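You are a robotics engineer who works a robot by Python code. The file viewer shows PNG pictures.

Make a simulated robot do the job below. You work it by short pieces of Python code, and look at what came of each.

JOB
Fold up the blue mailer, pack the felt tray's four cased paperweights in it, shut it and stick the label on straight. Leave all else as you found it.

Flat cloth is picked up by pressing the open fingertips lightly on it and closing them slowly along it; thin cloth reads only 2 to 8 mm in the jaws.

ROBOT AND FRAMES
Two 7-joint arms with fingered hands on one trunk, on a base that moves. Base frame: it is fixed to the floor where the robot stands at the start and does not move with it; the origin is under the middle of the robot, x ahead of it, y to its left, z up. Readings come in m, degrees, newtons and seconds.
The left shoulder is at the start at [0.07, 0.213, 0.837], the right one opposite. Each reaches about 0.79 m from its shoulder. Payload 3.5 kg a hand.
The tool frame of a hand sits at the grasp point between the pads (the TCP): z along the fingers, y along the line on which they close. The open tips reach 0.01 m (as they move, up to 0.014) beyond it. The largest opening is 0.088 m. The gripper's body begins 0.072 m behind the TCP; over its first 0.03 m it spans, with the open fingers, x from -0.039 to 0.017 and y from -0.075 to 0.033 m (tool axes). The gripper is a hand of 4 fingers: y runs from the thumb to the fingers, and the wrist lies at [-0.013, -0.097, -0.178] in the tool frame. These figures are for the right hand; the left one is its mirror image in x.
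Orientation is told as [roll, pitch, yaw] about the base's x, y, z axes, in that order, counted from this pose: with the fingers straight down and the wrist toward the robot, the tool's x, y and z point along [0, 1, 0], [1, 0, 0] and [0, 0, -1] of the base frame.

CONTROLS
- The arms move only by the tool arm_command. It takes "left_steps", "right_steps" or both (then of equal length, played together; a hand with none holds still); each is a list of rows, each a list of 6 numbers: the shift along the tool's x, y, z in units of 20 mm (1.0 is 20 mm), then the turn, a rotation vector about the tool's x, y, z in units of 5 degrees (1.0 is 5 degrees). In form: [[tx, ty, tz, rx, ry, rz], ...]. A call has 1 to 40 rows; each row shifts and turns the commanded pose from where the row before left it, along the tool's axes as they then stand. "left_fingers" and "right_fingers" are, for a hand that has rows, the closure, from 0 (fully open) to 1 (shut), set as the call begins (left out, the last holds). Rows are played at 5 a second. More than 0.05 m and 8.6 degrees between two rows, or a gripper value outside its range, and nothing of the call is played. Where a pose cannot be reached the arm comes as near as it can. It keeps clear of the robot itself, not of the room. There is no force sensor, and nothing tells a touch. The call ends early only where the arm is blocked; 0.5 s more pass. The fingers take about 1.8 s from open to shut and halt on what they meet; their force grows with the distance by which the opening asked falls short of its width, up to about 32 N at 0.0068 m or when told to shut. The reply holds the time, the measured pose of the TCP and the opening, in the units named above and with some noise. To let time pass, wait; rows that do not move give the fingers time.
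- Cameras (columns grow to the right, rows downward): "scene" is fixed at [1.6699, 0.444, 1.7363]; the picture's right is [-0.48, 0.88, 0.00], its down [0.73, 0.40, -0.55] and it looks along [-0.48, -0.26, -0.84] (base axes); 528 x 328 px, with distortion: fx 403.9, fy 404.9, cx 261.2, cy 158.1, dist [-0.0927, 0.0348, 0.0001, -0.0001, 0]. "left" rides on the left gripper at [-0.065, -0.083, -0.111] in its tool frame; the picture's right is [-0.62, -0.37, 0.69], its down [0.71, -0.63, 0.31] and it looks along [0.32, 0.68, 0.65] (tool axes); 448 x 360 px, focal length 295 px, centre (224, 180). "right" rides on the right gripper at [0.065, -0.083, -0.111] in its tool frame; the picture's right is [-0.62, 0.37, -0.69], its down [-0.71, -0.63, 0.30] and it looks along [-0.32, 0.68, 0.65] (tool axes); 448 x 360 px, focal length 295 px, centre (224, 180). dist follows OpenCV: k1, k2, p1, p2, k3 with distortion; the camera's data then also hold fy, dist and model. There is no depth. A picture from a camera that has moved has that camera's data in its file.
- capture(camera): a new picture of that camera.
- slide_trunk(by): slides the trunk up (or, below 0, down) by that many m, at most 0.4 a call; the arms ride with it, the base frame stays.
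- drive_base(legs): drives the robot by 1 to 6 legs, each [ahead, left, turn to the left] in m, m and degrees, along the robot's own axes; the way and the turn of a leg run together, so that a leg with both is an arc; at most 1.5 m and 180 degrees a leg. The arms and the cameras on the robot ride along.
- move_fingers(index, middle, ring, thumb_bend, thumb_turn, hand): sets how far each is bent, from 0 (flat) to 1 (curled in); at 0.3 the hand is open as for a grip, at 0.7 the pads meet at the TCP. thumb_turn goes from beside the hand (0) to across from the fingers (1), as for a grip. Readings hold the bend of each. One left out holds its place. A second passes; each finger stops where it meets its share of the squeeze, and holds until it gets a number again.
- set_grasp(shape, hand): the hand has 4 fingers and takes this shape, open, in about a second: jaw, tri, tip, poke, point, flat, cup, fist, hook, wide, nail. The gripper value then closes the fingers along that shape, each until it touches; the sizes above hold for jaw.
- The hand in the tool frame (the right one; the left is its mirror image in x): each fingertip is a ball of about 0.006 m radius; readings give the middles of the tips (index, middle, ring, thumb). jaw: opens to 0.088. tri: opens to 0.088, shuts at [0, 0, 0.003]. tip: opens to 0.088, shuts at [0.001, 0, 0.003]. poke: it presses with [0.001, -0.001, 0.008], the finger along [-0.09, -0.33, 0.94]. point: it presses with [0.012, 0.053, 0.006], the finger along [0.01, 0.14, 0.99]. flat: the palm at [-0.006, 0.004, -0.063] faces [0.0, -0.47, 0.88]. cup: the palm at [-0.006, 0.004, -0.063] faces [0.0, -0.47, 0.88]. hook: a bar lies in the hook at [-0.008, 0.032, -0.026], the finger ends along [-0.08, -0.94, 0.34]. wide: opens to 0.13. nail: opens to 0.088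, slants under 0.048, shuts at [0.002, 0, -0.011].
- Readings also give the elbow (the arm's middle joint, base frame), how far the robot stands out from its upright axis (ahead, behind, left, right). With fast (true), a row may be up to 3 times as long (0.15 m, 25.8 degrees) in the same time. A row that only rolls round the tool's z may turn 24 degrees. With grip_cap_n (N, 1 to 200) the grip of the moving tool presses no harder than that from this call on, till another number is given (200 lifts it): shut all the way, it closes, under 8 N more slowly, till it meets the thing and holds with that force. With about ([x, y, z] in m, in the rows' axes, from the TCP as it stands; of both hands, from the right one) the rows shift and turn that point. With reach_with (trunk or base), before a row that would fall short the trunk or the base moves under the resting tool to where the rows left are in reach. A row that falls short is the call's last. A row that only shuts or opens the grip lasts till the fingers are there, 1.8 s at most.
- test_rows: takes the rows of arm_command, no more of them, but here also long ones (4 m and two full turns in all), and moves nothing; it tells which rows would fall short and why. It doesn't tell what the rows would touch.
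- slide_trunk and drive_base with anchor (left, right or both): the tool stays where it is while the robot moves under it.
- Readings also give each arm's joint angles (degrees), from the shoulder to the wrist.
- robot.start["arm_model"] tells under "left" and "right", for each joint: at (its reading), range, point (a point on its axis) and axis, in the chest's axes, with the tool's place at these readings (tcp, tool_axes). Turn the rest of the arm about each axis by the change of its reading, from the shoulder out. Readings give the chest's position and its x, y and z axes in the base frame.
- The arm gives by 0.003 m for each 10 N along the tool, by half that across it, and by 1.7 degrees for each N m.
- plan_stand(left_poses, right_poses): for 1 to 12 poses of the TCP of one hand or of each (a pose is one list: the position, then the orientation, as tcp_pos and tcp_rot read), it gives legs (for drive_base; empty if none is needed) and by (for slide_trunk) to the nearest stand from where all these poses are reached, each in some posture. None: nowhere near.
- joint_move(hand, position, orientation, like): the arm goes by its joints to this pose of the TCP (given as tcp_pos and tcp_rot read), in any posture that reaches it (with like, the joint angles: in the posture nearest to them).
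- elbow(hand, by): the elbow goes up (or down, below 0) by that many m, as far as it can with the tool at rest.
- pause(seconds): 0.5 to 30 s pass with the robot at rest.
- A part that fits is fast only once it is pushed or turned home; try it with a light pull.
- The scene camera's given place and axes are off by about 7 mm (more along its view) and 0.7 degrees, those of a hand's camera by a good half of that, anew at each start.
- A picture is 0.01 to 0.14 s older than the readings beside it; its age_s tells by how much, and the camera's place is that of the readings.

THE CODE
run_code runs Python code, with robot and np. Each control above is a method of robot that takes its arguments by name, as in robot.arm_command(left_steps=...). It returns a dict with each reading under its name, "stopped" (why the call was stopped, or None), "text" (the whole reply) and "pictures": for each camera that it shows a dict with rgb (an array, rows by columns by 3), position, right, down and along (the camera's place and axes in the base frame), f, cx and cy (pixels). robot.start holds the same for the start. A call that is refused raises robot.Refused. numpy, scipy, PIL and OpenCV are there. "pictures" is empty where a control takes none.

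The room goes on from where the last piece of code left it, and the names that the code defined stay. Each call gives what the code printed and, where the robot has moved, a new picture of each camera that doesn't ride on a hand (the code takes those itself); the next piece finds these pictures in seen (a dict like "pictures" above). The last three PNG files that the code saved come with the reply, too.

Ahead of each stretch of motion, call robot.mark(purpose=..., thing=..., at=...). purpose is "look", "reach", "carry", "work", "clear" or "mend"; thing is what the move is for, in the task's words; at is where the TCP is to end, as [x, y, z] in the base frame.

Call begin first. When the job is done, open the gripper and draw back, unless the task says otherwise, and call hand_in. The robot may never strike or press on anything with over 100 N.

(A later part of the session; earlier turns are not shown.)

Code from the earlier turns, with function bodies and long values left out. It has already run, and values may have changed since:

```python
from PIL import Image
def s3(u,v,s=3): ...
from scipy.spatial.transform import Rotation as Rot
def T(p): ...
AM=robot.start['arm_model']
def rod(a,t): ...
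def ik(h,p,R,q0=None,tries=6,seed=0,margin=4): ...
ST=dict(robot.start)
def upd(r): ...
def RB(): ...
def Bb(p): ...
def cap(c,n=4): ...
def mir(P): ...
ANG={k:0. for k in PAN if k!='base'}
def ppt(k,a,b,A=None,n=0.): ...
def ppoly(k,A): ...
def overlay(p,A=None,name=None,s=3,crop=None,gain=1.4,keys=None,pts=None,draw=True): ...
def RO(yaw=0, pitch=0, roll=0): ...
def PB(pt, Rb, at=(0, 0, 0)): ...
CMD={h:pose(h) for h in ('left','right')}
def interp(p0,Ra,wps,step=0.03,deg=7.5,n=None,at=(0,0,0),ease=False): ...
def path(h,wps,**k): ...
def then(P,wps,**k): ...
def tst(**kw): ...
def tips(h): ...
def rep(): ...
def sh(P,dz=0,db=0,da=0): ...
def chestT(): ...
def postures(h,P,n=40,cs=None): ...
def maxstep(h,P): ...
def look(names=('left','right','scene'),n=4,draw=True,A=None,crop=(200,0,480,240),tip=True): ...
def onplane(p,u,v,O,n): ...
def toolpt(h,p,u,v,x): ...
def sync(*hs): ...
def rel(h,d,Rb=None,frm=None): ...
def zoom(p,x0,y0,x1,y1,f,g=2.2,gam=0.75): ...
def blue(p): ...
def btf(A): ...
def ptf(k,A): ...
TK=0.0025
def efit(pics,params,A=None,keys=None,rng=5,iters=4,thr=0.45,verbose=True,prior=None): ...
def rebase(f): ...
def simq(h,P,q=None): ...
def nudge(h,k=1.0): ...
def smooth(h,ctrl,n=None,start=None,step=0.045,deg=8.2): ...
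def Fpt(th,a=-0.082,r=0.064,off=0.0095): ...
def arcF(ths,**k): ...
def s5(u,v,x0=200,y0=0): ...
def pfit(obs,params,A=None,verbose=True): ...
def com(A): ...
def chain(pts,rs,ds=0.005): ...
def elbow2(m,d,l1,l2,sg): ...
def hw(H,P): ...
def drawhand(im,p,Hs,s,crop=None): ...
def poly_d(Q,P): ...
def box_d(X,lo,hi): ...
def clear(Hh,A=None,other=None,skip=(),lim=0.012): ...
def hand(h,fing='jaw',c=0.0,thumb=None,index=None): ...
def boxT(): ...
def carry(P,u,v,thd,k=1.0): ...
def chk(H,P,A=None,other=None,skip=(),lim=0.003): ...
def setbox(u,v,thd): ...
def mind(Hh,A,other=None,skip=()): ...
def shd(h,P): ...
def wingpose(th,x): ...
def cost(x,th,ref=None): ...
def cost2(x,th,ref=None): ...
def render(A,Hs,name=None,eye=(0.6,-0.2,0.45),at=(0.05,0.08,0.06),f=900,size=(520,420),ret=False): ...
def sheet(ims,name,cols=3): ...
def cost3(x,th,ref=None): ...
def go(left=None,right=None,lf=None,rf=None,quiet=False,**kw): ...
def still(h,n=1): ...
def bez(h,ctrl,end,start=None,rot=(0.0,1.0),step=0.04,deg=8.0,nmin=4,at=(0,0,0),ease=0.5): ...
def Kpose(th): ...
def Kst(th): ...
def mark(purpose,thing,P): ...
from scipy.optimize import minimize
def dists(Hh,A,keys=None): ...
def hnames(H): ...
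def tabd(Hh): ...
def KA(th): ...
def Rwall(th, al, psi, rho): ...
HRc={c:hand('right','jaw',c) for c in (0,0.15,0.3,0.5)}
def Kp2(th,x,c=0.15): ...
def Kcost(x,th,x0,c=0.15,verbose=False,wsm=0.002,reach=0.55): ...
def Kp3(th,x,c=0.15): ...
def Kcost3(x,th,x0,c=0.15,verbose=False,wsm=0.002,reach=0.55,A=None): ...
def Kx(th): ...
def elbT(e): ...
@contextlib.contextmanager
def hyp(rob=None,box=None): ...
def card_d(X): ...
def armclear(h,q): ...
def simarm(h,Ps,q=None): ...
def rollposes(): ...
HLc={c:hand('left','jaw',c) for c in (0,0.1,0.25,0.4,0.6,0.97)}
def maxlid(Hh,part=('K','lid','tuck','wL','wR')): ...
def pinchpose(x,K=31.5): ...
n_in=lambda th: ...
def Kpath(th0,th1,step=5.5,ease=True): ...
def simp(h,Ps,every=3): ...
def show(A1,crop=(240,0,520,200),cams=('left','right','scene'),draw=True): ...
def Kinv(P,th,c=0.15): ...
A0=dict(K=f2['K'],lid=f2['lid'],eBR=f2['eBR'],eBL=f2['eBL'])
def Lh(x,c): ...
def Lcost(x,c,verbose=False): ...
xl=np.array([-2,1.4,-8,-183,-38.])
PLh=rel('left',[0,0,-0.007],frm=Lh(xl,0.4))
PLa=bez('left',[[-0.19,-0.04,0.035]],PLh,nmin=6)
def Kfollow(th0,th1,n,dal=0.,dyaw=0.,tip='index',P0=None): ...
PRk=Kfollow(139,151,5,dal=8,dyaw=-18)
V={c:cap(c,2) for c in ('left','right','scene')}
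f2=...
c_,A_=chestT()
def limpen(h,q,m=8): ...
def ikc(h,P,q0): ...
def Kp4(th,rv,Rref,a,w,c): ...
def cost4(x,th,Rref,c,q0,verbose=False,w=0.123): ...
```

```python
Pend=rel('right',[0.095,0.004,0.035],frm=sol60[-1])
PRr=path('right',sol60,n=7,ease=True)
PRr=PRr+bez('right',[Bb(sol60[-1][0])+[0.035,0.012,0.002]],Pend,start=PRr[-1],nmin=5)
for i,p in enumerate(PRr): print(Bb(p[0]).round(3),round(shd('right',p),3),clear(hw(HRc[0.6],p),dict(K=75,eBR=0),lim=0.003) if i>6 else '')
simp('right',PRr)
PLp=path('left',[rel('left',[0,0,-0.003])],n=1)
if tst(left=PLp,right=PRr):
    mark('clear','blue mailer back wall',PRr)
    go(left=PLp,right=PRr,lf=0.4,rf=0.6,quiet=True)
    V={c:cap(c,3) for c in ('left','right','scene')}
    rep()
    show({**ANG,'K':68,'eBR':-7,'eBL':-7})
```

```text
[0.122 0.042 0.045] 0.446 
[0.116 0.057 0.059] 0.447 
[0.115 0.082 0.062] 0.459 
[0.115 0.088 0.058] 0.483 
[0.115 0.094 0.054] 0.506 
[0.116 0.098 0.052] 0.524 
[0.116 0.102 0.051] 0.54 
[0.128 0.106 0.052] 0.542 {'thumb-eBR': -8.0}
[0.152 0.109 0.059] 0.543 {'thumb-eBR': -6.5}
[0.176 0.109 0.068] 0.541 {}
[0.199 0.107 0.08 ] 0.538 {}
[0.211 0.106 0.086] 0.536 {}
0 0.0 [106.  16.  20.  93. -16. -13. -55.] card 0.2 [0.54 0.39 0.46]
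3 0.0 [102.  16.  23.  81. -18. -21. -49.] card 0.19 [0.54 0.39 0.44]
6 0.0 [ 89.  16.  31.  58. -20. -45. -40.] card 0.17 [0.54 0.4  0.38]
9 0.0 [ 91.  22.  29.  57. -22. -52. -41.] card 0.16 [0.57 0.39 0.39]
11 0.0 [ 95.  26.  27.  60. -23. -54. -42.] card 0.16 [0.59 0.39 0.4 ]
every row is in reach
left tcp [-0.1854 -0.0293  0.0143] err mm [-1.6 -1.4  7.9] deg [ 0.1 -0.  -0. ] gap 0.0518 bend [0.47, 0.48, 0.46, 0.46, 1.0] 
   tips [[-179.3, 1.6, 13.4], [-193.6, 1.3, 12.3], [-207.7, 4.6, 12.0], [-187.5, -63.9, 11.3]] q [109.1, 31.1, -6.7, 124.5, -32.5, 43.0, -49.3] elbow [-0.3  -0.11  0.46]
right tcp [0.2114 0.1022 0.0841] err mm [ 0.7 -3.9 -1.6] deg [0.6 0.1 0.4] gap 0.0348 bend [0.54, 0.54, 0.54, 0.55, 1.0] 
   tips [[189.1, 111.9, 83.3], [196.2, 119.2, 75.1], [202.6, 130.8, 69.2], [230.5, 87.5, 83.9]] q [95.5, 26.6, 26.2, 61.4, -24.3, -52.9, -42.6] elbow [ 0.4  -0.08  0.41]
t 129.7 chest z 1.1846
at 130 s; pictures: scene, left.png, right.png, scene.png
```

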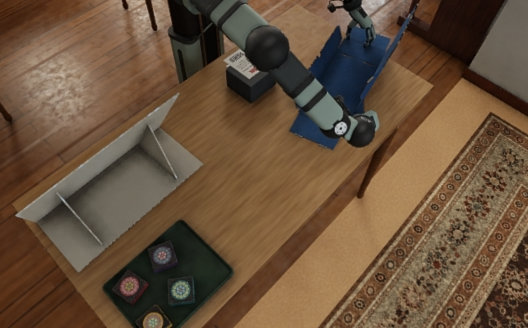

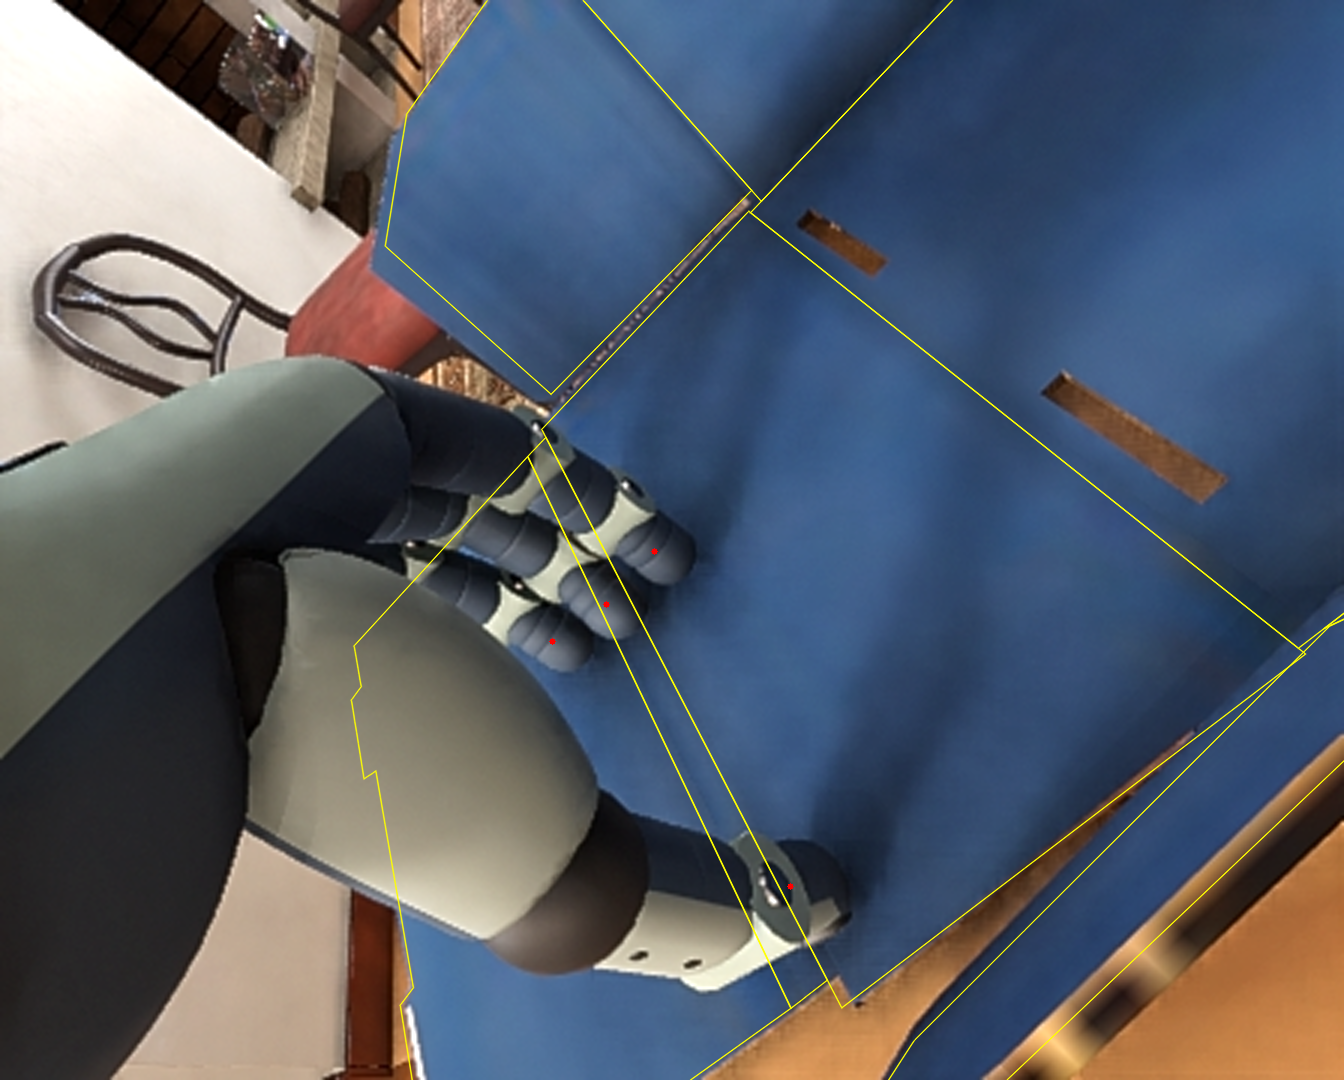

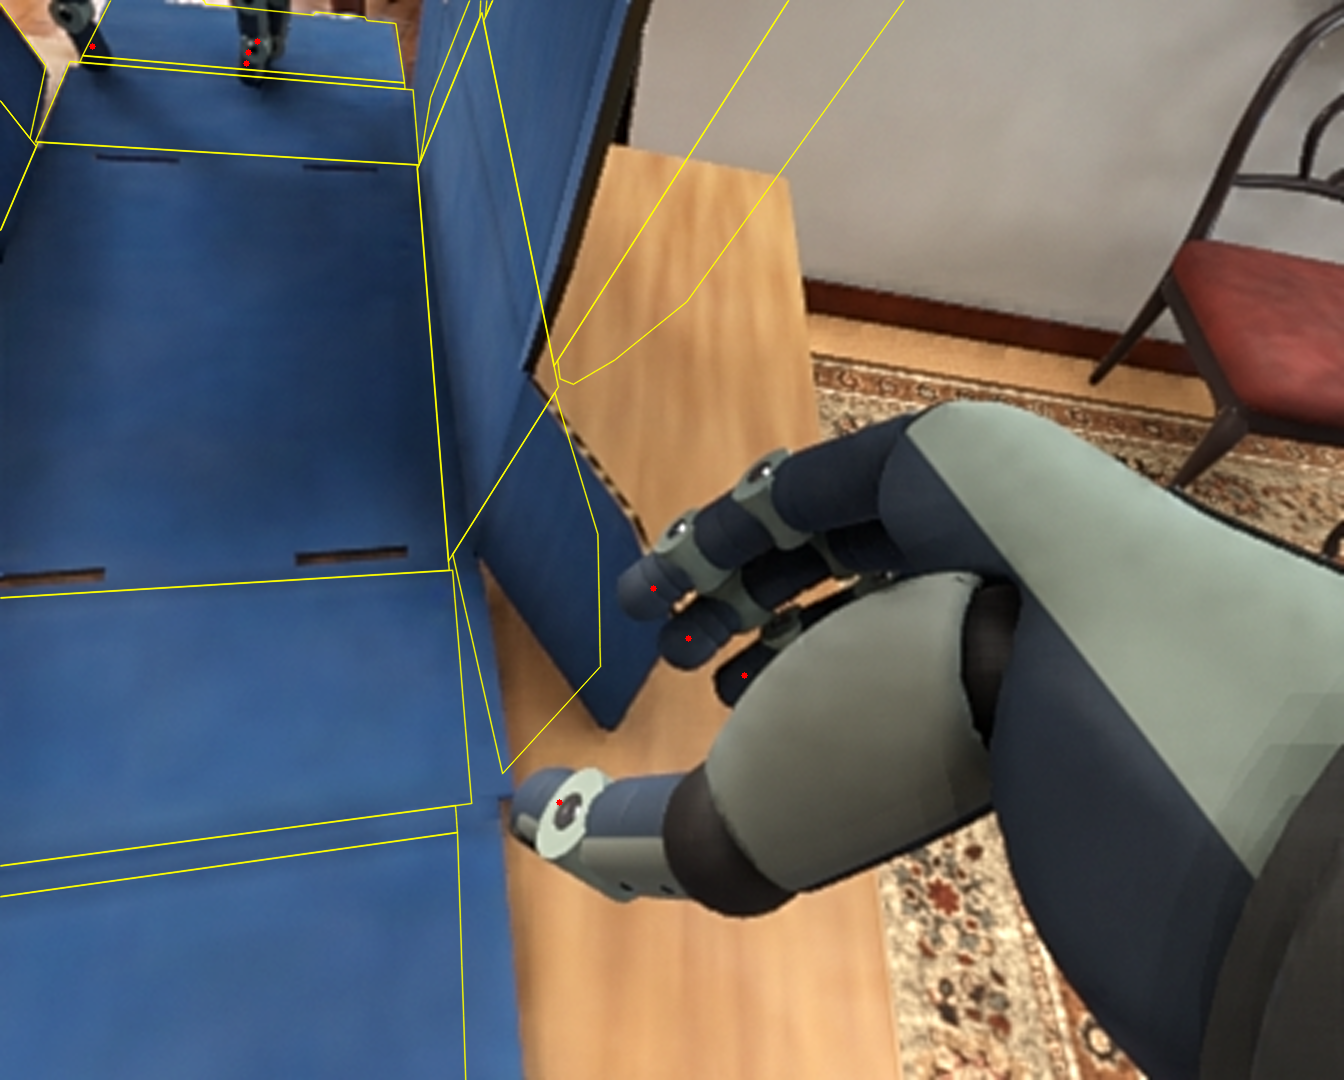

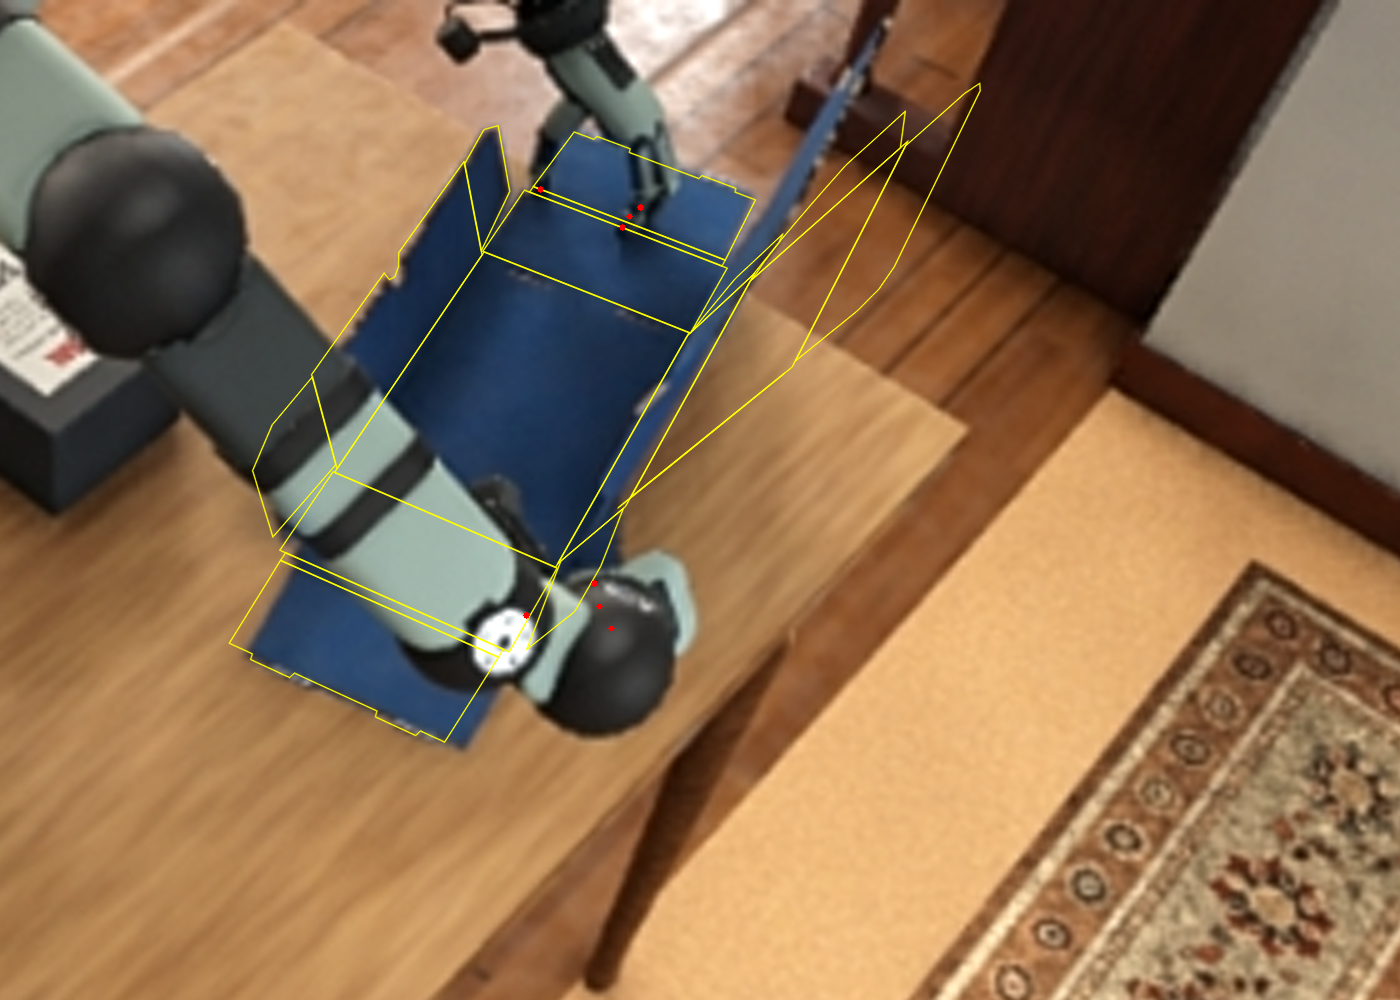

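```python
L_,R_,S_=V['left'],V['right'],V['scene']
obs=[(R_,'K',(.1152,.151),s3(530,376)),(R_,'eBR',(.187,.0795),s3(607,728)),(R_,'eBR',(.1152,.0795),s3(480,555)),(R_,'oR',(.1935,.077),s3(510,797)),(R_,'base',(0.1118,0.055),s3(406,552)),(R_,'base',(0.1118,0.027),s3(297,558)),
(L_,'eBL',(-.187,.133),s3(371,268)),(L_,'eBL',(-.16,.147),s3(400,112)),(S_,'iR',(0.2727,0.0705),s5(466,750,240)),(S_,'iL',(-0.2727,0.0705),s5(752,200,240)),(S_,'iR',(0.2727,-0.0705),s5(248,655,240)),(S_,'tuck',(-0.09,0.367),s5(886,20,240)),(R_,'eBR',(.16,.147),s3(635,520))]
f=pfit(obs,['da','db','dth','K','lid','eBR','eBL'],A={'K':78,'eBR':-25,'eBL':-3,'dth':1.5,'db':5})
f2=efit([S_,L_,R_],['K','lid','wR','F','eBR','eBL','eFL','da','db','dth'],A=f,rng=3)
show({**ANG,**f2})
```

```text
{'da': 1.5, 'db': 6.0, 'dth': 1.1, 'K': 79.1, 'lid': 1.9, 'eBR': -24.7, 'eBL': 12.9} [2.0, -0.8, 0.9, 4.3, -0.8, -0.9, -0.2, 0.4, -0.8, 1.2, 2.6, 1.5, 1.0, 0.0, -0.8, 0.8, -0.9, -0.0, 0.8, 0.0, -1.0, -0.3, 0.1, -0.3, -0.6, -2.9]
{'K': (77.5, 0.4), 'lid': (4.4, 0.8), 'wR': (11.5, 1.2), 'F': (71.2, 0.4), 'eBR': (-21.7, 1.1), 'eBL': (18.3, 2.8), 'eFL': (-8.5, 0.5), 'da': (0.0, 0.6), 'db': (5.7, 0.1), 'dth': (1.4, 0.0)} n [207, 7, 42] med 0.28
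at 130 s; pictures: left.png, right.png, scene.png
```

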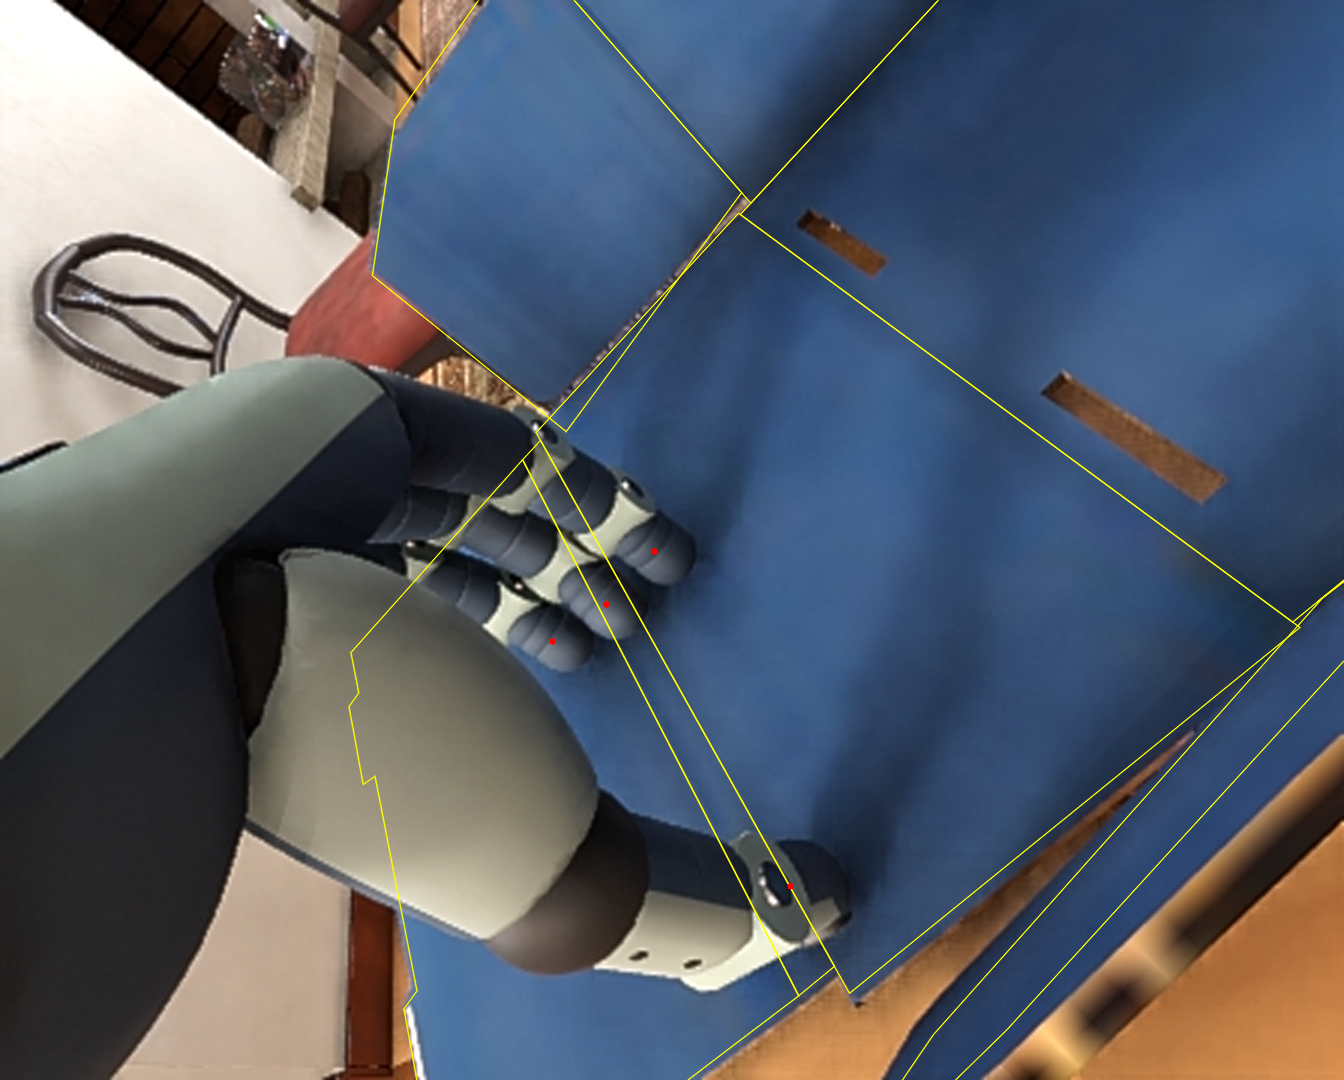

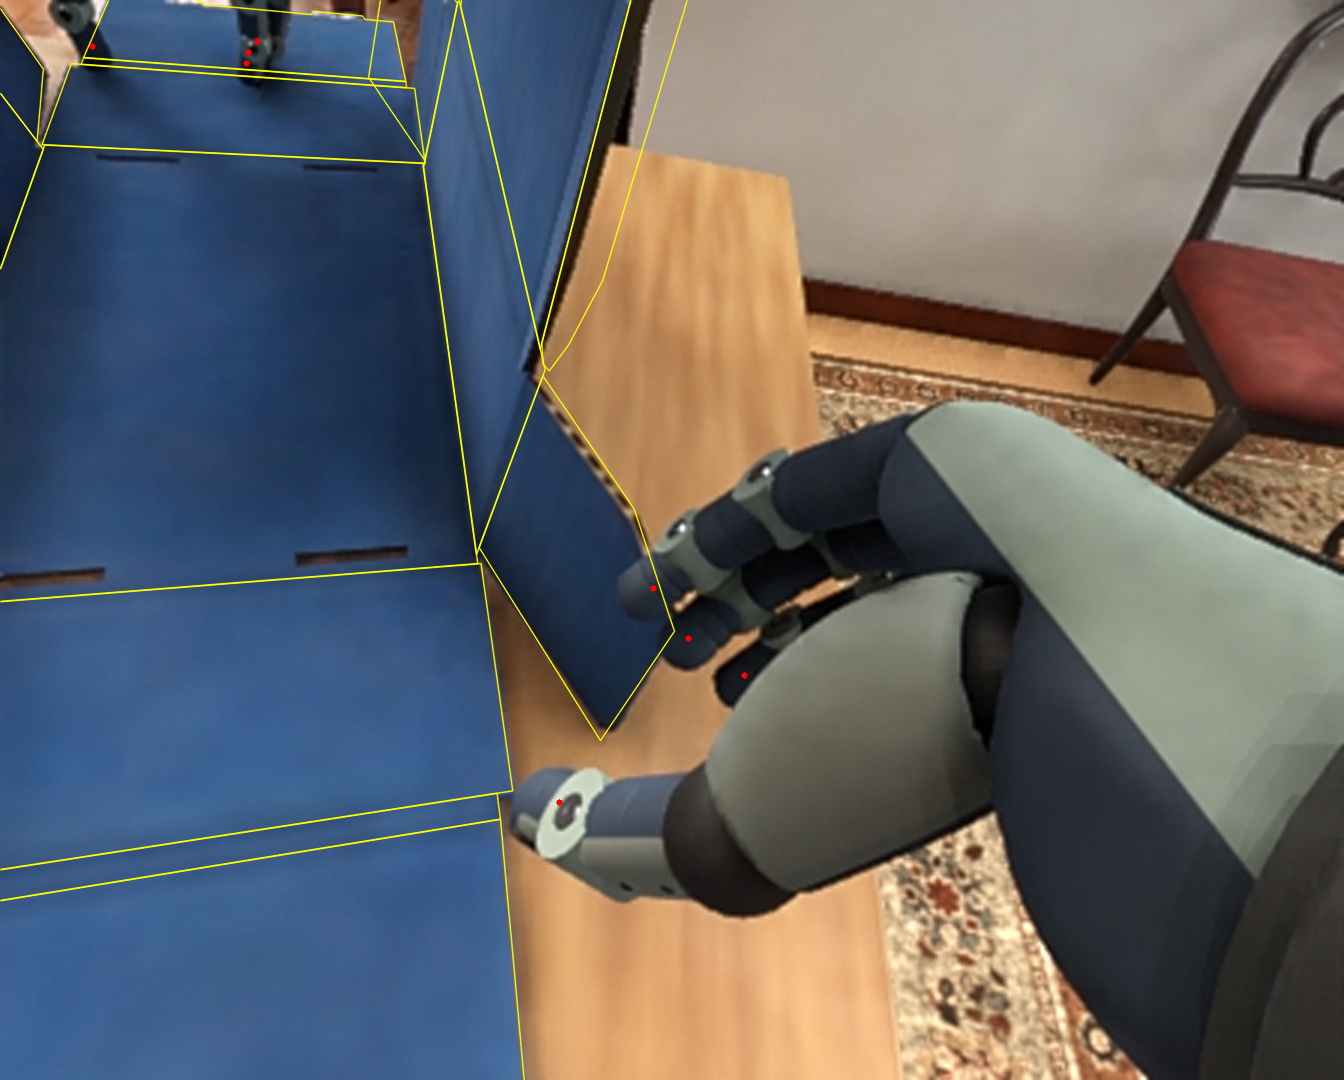

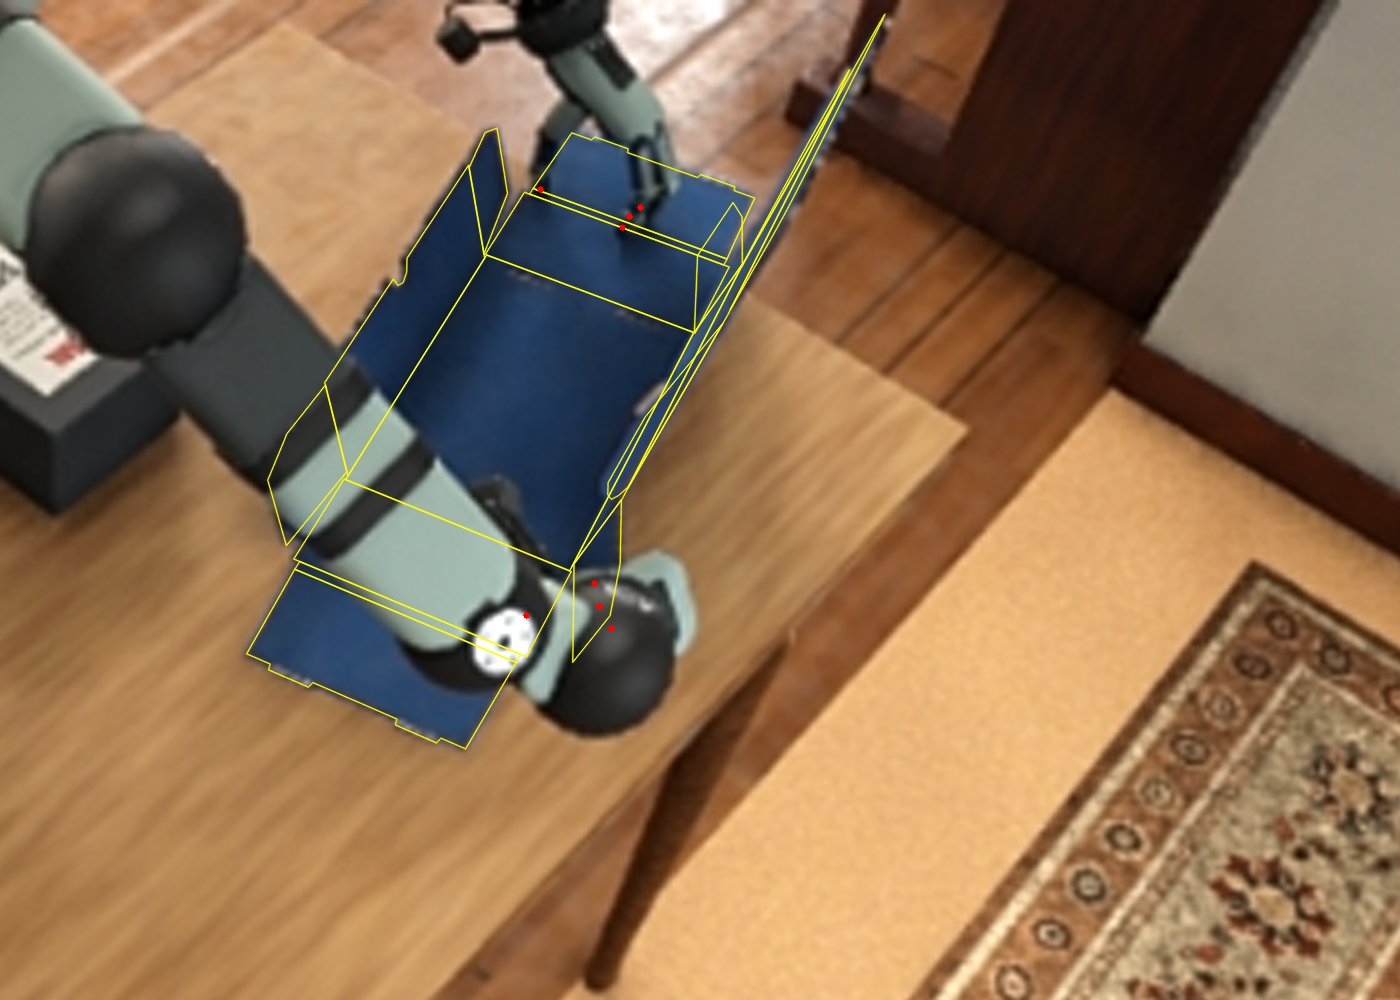

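```python
V0=V
upd(robot.pause(seconds=3))
V={c:cap(c,3) for c in ('left','right','scene')}
def blend(c,s=3,crop=None):
    a,b=[np.asarray(v[c]['rgb']).astype(float).mean(2) for v in (V0,V)]
    im=np.stack([a,b,b],2)
    if crop: im=im[crop[1]:crop[3],crop[0]:crop[2]]
    Image.fromarray(np.clip(im*1.3,0,255).astype(np.uint8)).resize((im.shape[1]*s,im.shape[0]*s),Image.BICUBIC).save('d_'+c+'.png')
blend('right');blend('scene',5,(240,0,520,200))
```

```text
at 133 s; pictures: scene, d_right.png, d_scene.png
```

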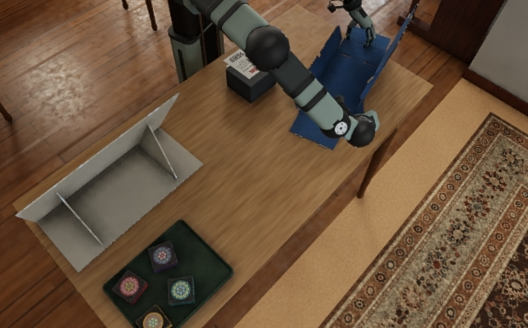

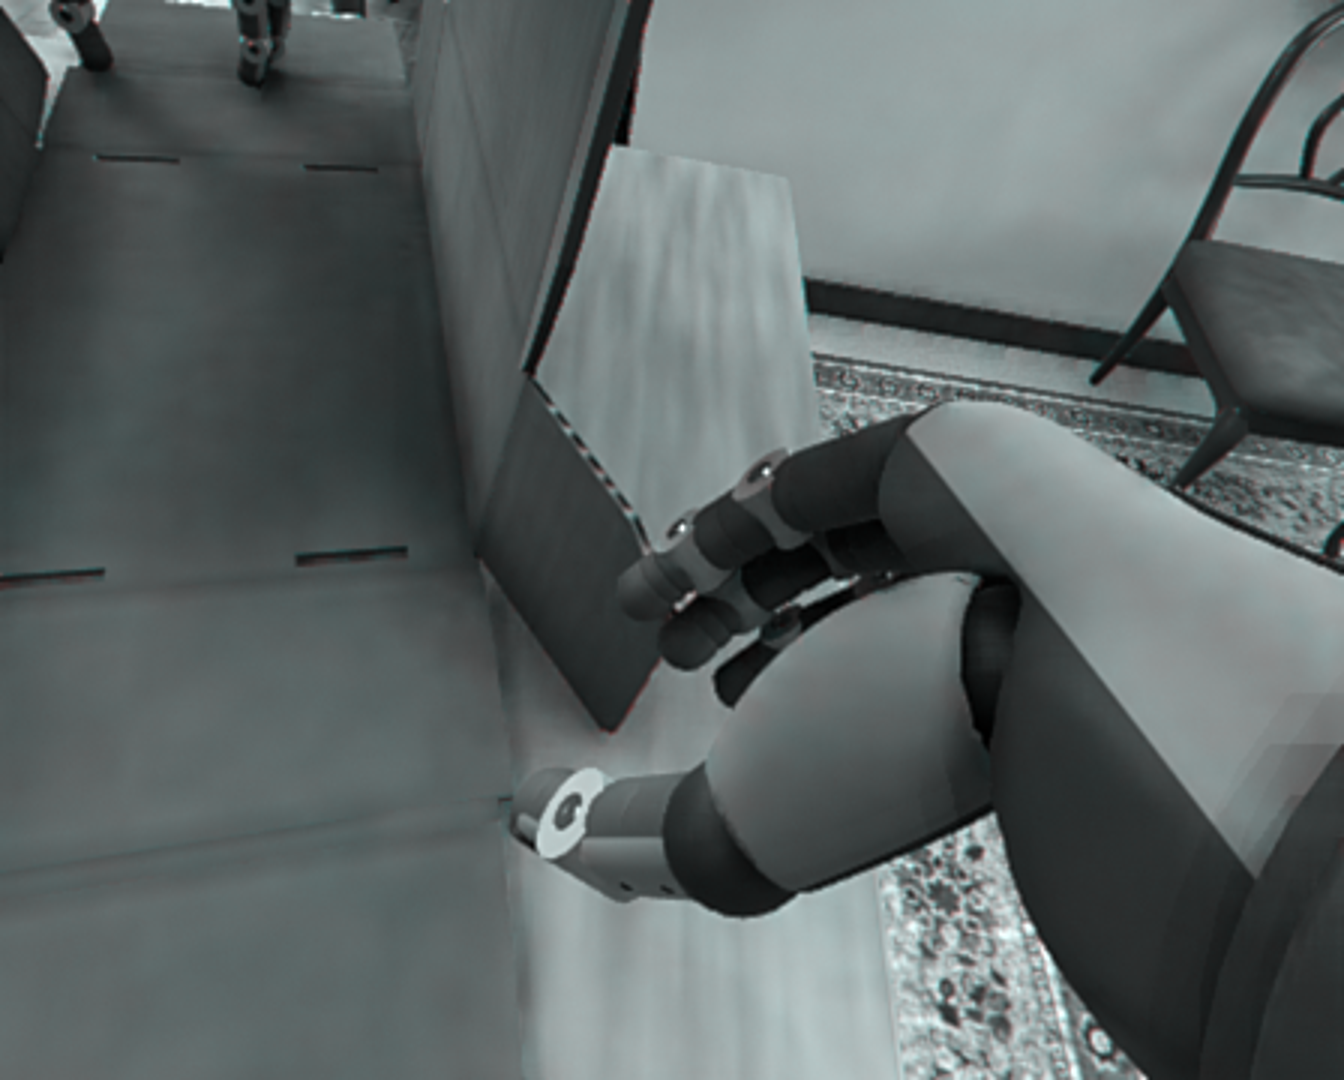

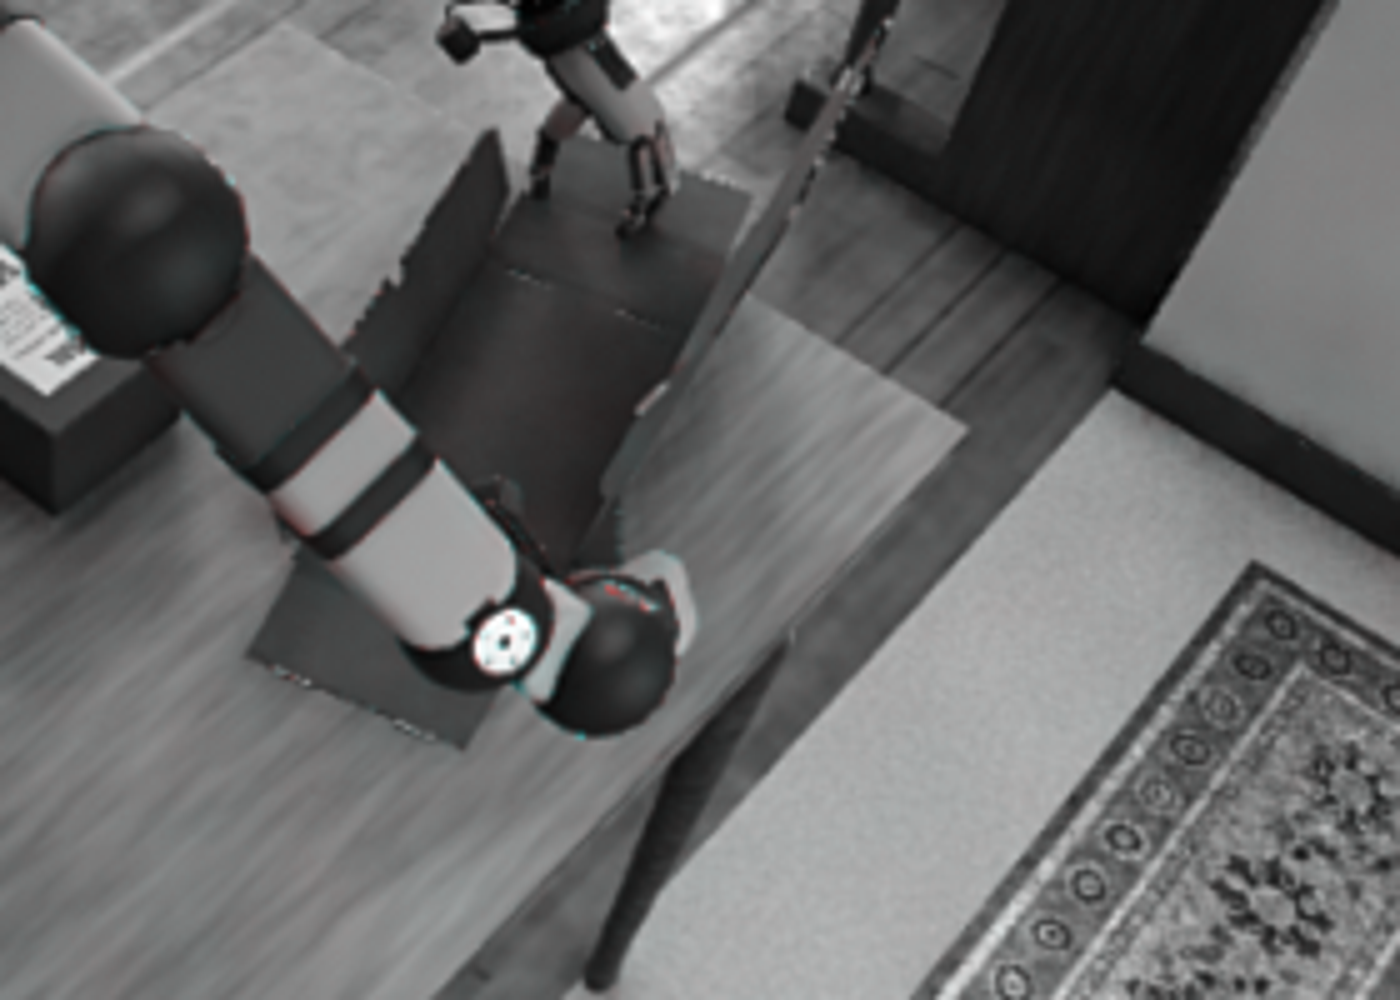

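```python
f2=efit([V['scene'],V['left'],V['right']],['K','lid','wR','F','eBR','eFL','da','db','dth'],A={'K':80,'lid':1,'eBR':-24,'eBL':0,'da':0.5,'db':5.7,'dth':1.3},rng=3)
rebase(f2);ANG.update(K=80,lid=1,eBR=-23,eBL=0,F=71,wR=15,eFL=-8,eFR=-7);print(boxT())
def pointhand(h):
    H=hand(h,'curl',0.9);sg=-1 if h=='left' else 1
    H['index']=np.array(chain([[sg*0.0045,0.024,-0.063],[sg*0.009,0.045,-0.032],[sg*0.011,0.0505,-0.011],[sg*0.012,0.0525,0.0]],[0.009,0.008,0.007,0.0062]))
    return H
HLp=pointhand('left');HRp=pointhand('right')
def best_ik(h,P,n=10):
    o=postures(h,P,n=n)
    if not o: return None
    rg=np.array(AM[h]['range']);m=[np.minimum(q-rg[:,0],rg[:,1]-q).min() for _,q in o];i=int(np.argmax(m));return round(m[i]),o[i][1].round(0),o[i][0].round(2)
u0,v0,t0=boxT()
for box in [(u0,v0,t0),(0.175,0.44,15),(0.175,0.46,15)]:
    with hyp(None,box):
        print('box',np.round(box,3))
        for yaw,pit,rol in [(0,10,0),(0,0,0),(0,0,15),(0,0,-15)]:
            P=PB([0.03,-0.076-0.04*np.tan(np.radians(pit*1.9)),0.04],RO(yaw,pit,rol));o=simarm('right',interp(*CMD['right'],[P]));print('  R',yaw,pit,rol,round(o[-1][0],3),o[-1][1].round(0))
        for nm,P in [('eF0',PB([-0.17,-0.115,0.045],RO(-50,0,0),HLp['index'][-1,:3])),('eB0',PB([-0.172,0.10,0.04],RO(-30,10,0),HLp['index'][-1,:3])),
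                     ('a0',PB([-0.255,-0.04,-0.02],RO(-60,50,0),(0,-0.046,0.004))),('a1',PB([-0.16,-0.02,0.10],RO(-85,55,0),(0,-0.046,0.004))),('b0',PB([-0.128,-0.0,0.058],RO(-90,50,0),(0,-0.04,0.004))),('c',PB([-0.115,0,0.03],RO(-90,0,0)))]:
            o=simarm('left',interp(*CMD['left'],[P]));print('  L',nm,round(shd('left',P),3),round(o[-1][0],3),o[-1][1].round(0),best_ik('left',P,6))
```

```text
{'K': (77.7, 0.4), 'lid': (3.9, 0.7), 'wR': (12.3, 1.3), 'F': (71.5, 0.4), 'eBR': (-19.6, 0.8), 'eFL': (-7.9, 0.4), 'da': (1.1, 0.7), 'db': (5.4, 0.1), 'dth': (1.5, 0.0)} n [195, 13, 45] med 0.25
(np.float64(0.1876), np.float64(0.3804), np.float64(15.0))
box [ 0.188  0.38  15.   ]
  R 0 10 0 0.023 [ 96. -22.  50. 117.  83.  43.  56.]
  R 0 0 0 0.0 [101. -22.  51. 115.  73.  34.  49.]
  R 0 0 15 0.0 [100. -12.  47. 122.  60.  51.  47.]
  R 0 0 -15 0.017 [ 96. -22.  56. 105.  83.  26.  35.]
  L eF0 0.283 0.0 [ 116.   36.  -33.  133.  -54.   11. -110.] (10, array([ 126.,   48.,  -28.,  134.,  -36.,    9., -113.]), array([-0.38, -0.18,  0.49]))
  L eB0 0.399 0.0 [109.  29. -10. 104. -43.  20. -66.] (38, array([109.,  46.,   7., 106., -25.,  14., -78.]), array([-0.36, -0.14,  0.45]))
  L a0 0.492 0.0 [ 44.  58.  51.  59. -83. -40. -82.] (27, array([  31.,   65.,   81.,   71.,  -57.,  -53., -100.]), array([-0.41, -0.27,  0.28]))
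  L a1 0.449 0.0 [ 84.  52.  22.  80. -83. -48. -79.] (52, array([  63.,   69.,   71.,   91.,  -29.,  -63., -108.]), array([-0.42, -0.24,  0.34]))
  L b0 0.481 0.0 [ 75.  42.  26.  65. -83. -48. -75.] (52, array([  66.,   57.,   63.,   81.,  -30.,  -63., -109.]), array([-0.39, -0.19,  0.32]))
  L c 0.42 0.0 [109.  11. -11.  98. -45. -15. -92.] (44, array([ 111.,   24.,    4.,  100.,  -24.,  -20., -102.]), array([-0.27, -0.09,  0.47]))
box [ 0.175  0.44  15.   ]
  R 0 10 0 0.0 [ 97. -22.  47. 108.  79.  43.  50.]
  R 0 0 0 0.0 [108. -21.  42. 107.  54.  29.  36.]
  R 0 0 15 0.0 [103.  -5.  42. 114.  41.  45.  25.]
  R 0 0 -15 0.0 [ 96. -22.  53.  94.  79.  25.  24.]
  L eF0 0.32 0.0 [118.  30. -26. 125. -48.   9. -95.] (19, array([ 125.,   44.,  -18.,  125.,  -30.,    6., -100.]), array([-0.37, -0.23,  0.5 ]))
  L eB0 0.448 0.0 [106.  26.  -6.  91. -37.  14. -55.] (52, array([105.,  40.,  13.,  92., -21.,   8., -69.]), array([-0.34, -0.18,  0.44]))
  L a0 0.523 0.0 [ 39.  47.  67.  37. -83. -48. -68.] (22, array([ 37.,  55.,  80.,  53., -62., -55., -87.]), array([-0.38, -0.3 ,  0.25]))
  L a1 0.494 0.0 [ 69.  47.  47.  58. -83. -56. -62.] (48, array([ 61.,  59.,  77.,  75., -34., -67., -98.]), array([-0.4 , -0.26,  0.32]))
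  L b0 0.528 0.0 [ 57.  36.  67.  39. -77. -72. -60.] (44, array([  58.,   49.,   88.,   65.,    2.,  -71., -125.]), array([-0.36, -0.23,  0.29]))
  L c 0.473 0.0 [104.  11.  -8.  81. -46. -24. -82.] (45, array([105.,  22.,  10.,  84., -23., -30., -96.]), array([-0.26, -0.14,  0.45]))
box [ 0.175  0.46  15.   ]
  R 0 10 0 0.0 [ 98. -19.  46. 107.  73.  43.  43.]
  R 0 0 0 0.0 [108. -19.  40. 105.  51.  28.  31.]
  R 0 0 15 0.0 [104.  -3.  41. 111.  36.  42.  20.]
  R 0 0 -15 0.0 [ 99. -22.  50.  92.  73.  22.  22.]
  L eF0 0.331 0.0 [118.  28. -23. 122. -46.   9. -91.] (21, array([  48.,   85.,  102.,  123.,   30.,    6., -113.]), array([-0.46, -0.38,  0.37]))
  L eB0 0.462 0.0 [105.  24.  -4.  86. -35.  12. -52.] (56, array([103.,  38.,  15.,  88., -20.,   7., -66.]), array([-0.34, -0.19,  0.43]))
  L a0 0.531 0.0 [ 37.  43.  77.  31. -80. -55. -66.] (27, array([ 37.,  53.,  85.,  51., -57., -57., -89.]), array([-0.38, -0.31,  0.24]))
  L a1 0.508 0.0 [ 64.  44.  57.  50. -83. -61. -57.] (47, array([ 61.,  55.,  78.,  70., -36., -68., -94.]), array([-0.39, -0.26,  0.31]))
  L b0 0.542 0.0 [ 54.  32.  77.  34. -68. -80. -64.] (41, array([  59.,   45.,   88.,   59.,    1.,  -74., -123.]), array([-0.35, -0.23,  0.29]))
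  L c 0.49 0.0 [102.  11.  -6.  74. -46. -27. -79.] (44, array([103.,  21.,  12.,  78., -23., -33., -94.]), array([-0.26, -0.15,  0.44]))
at 133 s; pictures: none, as the robot has not moved
```

```python
HRc[0.1]=hand('right','jaw',0.1)
def Rhold(yaw,pit,rol,c,a,F):
    H=HRc[c];R=RO(yaw,pit,rol);S_=np.vstack([H[k][-3:] for k in('index','middle','ring')]);z=((S_[:,:3]@R.T)[:,2]-S_[:,3]).min()
    for b in np.arange(-0.09,0,0.0005):
        P=PB([a,b,TK-z],R);Hh=hw(H,P);nm=hnames(Hh);d=dists(Hh,dict(F=F),['F'])['F']
        th=Hh['thumb'][-1]
        if d[np.isin(nm,['thumb','thenar'])].min()<0 and th[1]>-0.13: break
    return P
for c in (0.1,0.3):
  for yaw,pit in [(0,-20),(0,-28),(0,-36),(15,-28),(30,-28)]:
    P=Rhold(yaw,pit,6,c,0.045,89);Hh=hw(HRc[c],P);o=simarm('right',interp(*CMD['right'],[P]))
    print(c,yaw,pit,Bb(P[0]).round(3),'thumb',Hh['thumb'][-1,:3].round(3),'mid',Hh['middle'][-1,:3].round(3),clear(Hh,dict(F=89),skip=('base','table')),o[-1][1].round(0),round(o[-1][2],2))
```

```text
0.1 0 -20 [ 0.045 -0.062  0.031] thumb [ 0.045 -0.107  0.043] mid [ 0.053 -0.022  0.009] {'thumb-F': -0.4, 'thenar-F': -0.1} [113. -13.  37. 112.  32.  15.  28.] 0.22
0.1 0 -28 [ 0.045 -0.063  0.036] thumb [ 0.045 -0.106  0.054] mid [ 0.053 -0.027  0.009] {'thumb-F': -0.1, 'thenar-F': 5.6} [114. -12.  35. 108.  27.   3.  24.] 0.22
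0.1 0 -36 [ 0.045 -0.062  0.041] thumb [ 0.045 -0.102  0.065] mid [ 0.053 -0.029  0.009] {'thumb-F': -0.2} [113. -10.  34. 102.  24.  -9.  21.] 0.22
0.1 15 -28 [ 0.045 -0.065  0.036] thumb [ 0.056 -0.106  0.054] mid [ 0.044 -0.027  0.009] {'thumb-F': -0.2, 'thenar-F': 5.6} [115. -13.  33. 107.  21.   1.   9.] 0.22
0.1 30 -28 [ 0.045 -0.068  0.036] thumb [ 0.066 -0.105  0.054] mid [ 0.034 -0.032  0.009] {'thumb-F': -0.1, 'thenar-F': 5.6} [116. -15.  30. 106.  15.  -2.  -5.] 0.22
0.3 0 -20 [ 0.045 -0.068  0.028] thumb [ 0.044 -0.105  0.036] mid [ 0.053 -0.037  0.009] {'thumb-F': 1.1, 'thenar-F': -0.0} [112. -14.  37. 113.  32.  16.  28.] 0.22
0.3 0 -28 [ 0.045 -0.069  0.033] thumb [ 0.044 -0.104  0.045] mid [ 0.053 -0.041  0.009] {'thumb-F': -0.2, 'thenar-F': 1.4} [113. -12.  36. 109.  27.   4.  24.] 0.22
0.3 0 -36 [ 0.045 -0.071  0.036] thumb [ 0.044 -0.104  0.054] mid [ 0.053 -0.046  0.009] {'thumb-F': -0.3, 'thenar-F': 5.8} [112. -11.  34. 104.  24.  -8.  21.] 0.22
0.3 15 -28 [ 0.045 -0.071  0.033] thumb [ 0.053 -0.105  0.045] mid [ 0.046 -0.041  0.009] {'thumb-F': -0.2, 'thenar-F': 1.4} [114. -13.  33. 108.  21.   2.  10.] 0.22
0.3 30 -28 [ 0.045 -0.073  0.033] thumb [ 0.062 -0.104  0.045] mid [ 0.038 -0.045  0.009] {'thumb-F': -0.2, 'thenar-F': 1.5} [115. -15.  31. 107.  16.  -1.  -5.] 0.22
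at 133 s; pictures: none, as the robot has not moved
```

```python
def earpose(h,k,phi,r,ht,R,H,A=None,gap=0.):
    A={**ANG,**(A or {}),k:phi};sa=1 if k[-1]=='R' else -1;sb=1 if k[1]=='B' else -1
    a,b=sa*(0.1152+r),sb*(0.076+ht)
    for n in np.arange(0.05,-0.01,-0.0005):
        P=PB(ppt(k,a,b,A,n=-n),R)
        if dists(hw(H,P),A,[k])[k].min()<gap: break
    return P
HL9=HLc[0.97]
def sched(keys,x): 
    ks=[k[0] for k in keys];return [np.interp(x,ks,[k[j] for k in keys]) for j in range(1,len(keys[0]))]
# phi, yaw,pitch,roll, r, height
EB=[(0,-55,28,0,0.066,0.035),(45,-60,22,0,0.060,0.035),(90,-55,15,0,0.057,0.035),(132,-40,10,0,0.057,0.035)]
EF=[(-8,-40,5,0,0.062,0.038),(45,-55,8,0,0.058,0.038),(90,-70,8,0,0.057,0.038),(150,-85,5,0,0.055,0.038)]
def earpath(h,k,keys,phis,H,A=None):
    out=[]
    for ph in phis:
        y,p,ro,r,ht=sched(keys,ph);out.append(earpose(h,k,ph,r,ht,RO(y,p,ro),H,A))
    return out
PRh=Rhold(10,-32,6,0.1,0.05,79);HRh=hw(HRc[0.1],PRh);print(Bb(PRh[0]))
phB=[0,20,45,70,90,112,132];phF=[-8,15,45,70,90,120,150]
PB_=earpath('left','eBL',EB,phB,HL9,dict(F=79));PF_=earpath('left','eFL',EF,phF,HL9,dict(F=79,eBL=70))
def contact(H,P,k,A):
    A={**ANG,**A};Hh=hw(H,P);d=dists(Hh,A,[k])[k];i=d.argmin();Rk,tk=ptf(k,A);q=(np.vstack(list(Hh.values()))[i,:3]-tk)@Rk;return hnames(Hh)[i],round(abs(q[0])-0.1152,3),round(abs(q[1])-0.076,3)
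for ph,P in zip(phB,PB_): print('B',ph,Bb(P[0]).round(3),contact(HL9,P,'eBL',dict(eBL=ph)),clear(hw(HL9,P),dict(eBL=ph,F=79),other=HRh,skip=('eBL',)))
for ph,P in zip(phF,PF_): print('F',ph,Bb(P[0]).round(3),contact(HL9,P,'eFL',dict(eFL=ph,F=79)),clear(hw(HL9,P),dict(eFL=ph,F=79,eBL=70),other=HRh,skip=('eFL',)))
simp('left',interp(*CMD['left'],PB_+PF_),4)
```

```text
[ 0.05       -0.075       0.03872942]
B 0 [-0.181  0.097  0.033] (np.str_('index'), np.float64(0.056), np.float64(0.068)) {}
B 20 [-0.181  0.077  0.037] (np.str_('index'), np.float64(0.054), np.float64(0.067)) {}
B 45 [-0.174  0.056  0.04 ] (np.str_('index'), np.float64(0.053), np.float64(0.067)) {}
B 70 [-0.159  0.037  0.044] (np.str_('index'), np.float64(0.054), np.float64(0.066)) {}
B 90 [-0.142  0.026  0.046] (np.str_('index'), np.float64(0.056), np.float64(0.065)) {}
B 112 [-0.119  0.02   0.047] (np.str_('index'), np.float64(0.06), np.float64(0.065)) {}
B 132 [-0.097  0.023  0.046] (np.str_('index'), np.float64(0.063), np.float64(0.065)) {}
F -8 [-0.17  -0.138  0.028] (np.str_('ring'), np.float64(0.061), np.float64(0.066)) {}
F 15 [-0.185 -0.111  0.033] (np.str_('ring'), np.float64(0.07), np.float64(0.062)) {}
F 45 [-0.182 -0.068  0.042] (np.str_('middle'), np.float64(0.067), np.float64(0.06)) {}
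F 70 [-0.166 -0.041  0.047] (np.str_('index'), np.float64(0.06), np.float64(0.064)) {}
F 90 [-0.146 -0.027  0.049] (np.str_('index'), np.float64(0.065), np.float64(0.065)) {'ring-eBL': 10.0}
F 120 [-0.109 -0.023  0.05 ] (np.str_('index'), np.float64(0.069), np.float64(0.061)) {}
F 150 [-0.077 -0.041  0.047] (np.str_('index'), np.float64(0.071), np.float64(0.057)) {}
0 0.0 [106.  32.  -7. 120. -40.  38. -58.] card 0.61 [-0.09  0.2   0.45]
4 0.0 [100.  34.  -7.  98. -58.  12. -75.] card 0.61 [-0.1   0.19  0.42]
8 0.0 [ 98.  32.  -9.  85. -66.  -6. -80.] card 0.61 [-0.09  0.2   0.41]
12 0.0 [111.  16.  -6. 117. -45.  29. -71.] card 0.61 [-0.02  0.24  0.48]
16 0.0 [ 105.   30.  -16.  132.  -60.   29. -101.] card 0.61 [-0.08  0.21  0.45]
20 0.0 [ 109.   29.  -25.  124.  -61.   11. -102.] card 0.61 [-0.08  0.2   0.47]
24 0.0 [111.  11. -16. 110. -54.  -4. -92.] card 0.61 [-0.    0.25  0.49]
25 0.0 [111.   6. -14. 111. -52.  -4. -93.] card 0.61 [0.02 0.26 0.49]
at 133 s; pictures: none, as the robot has not moved
```

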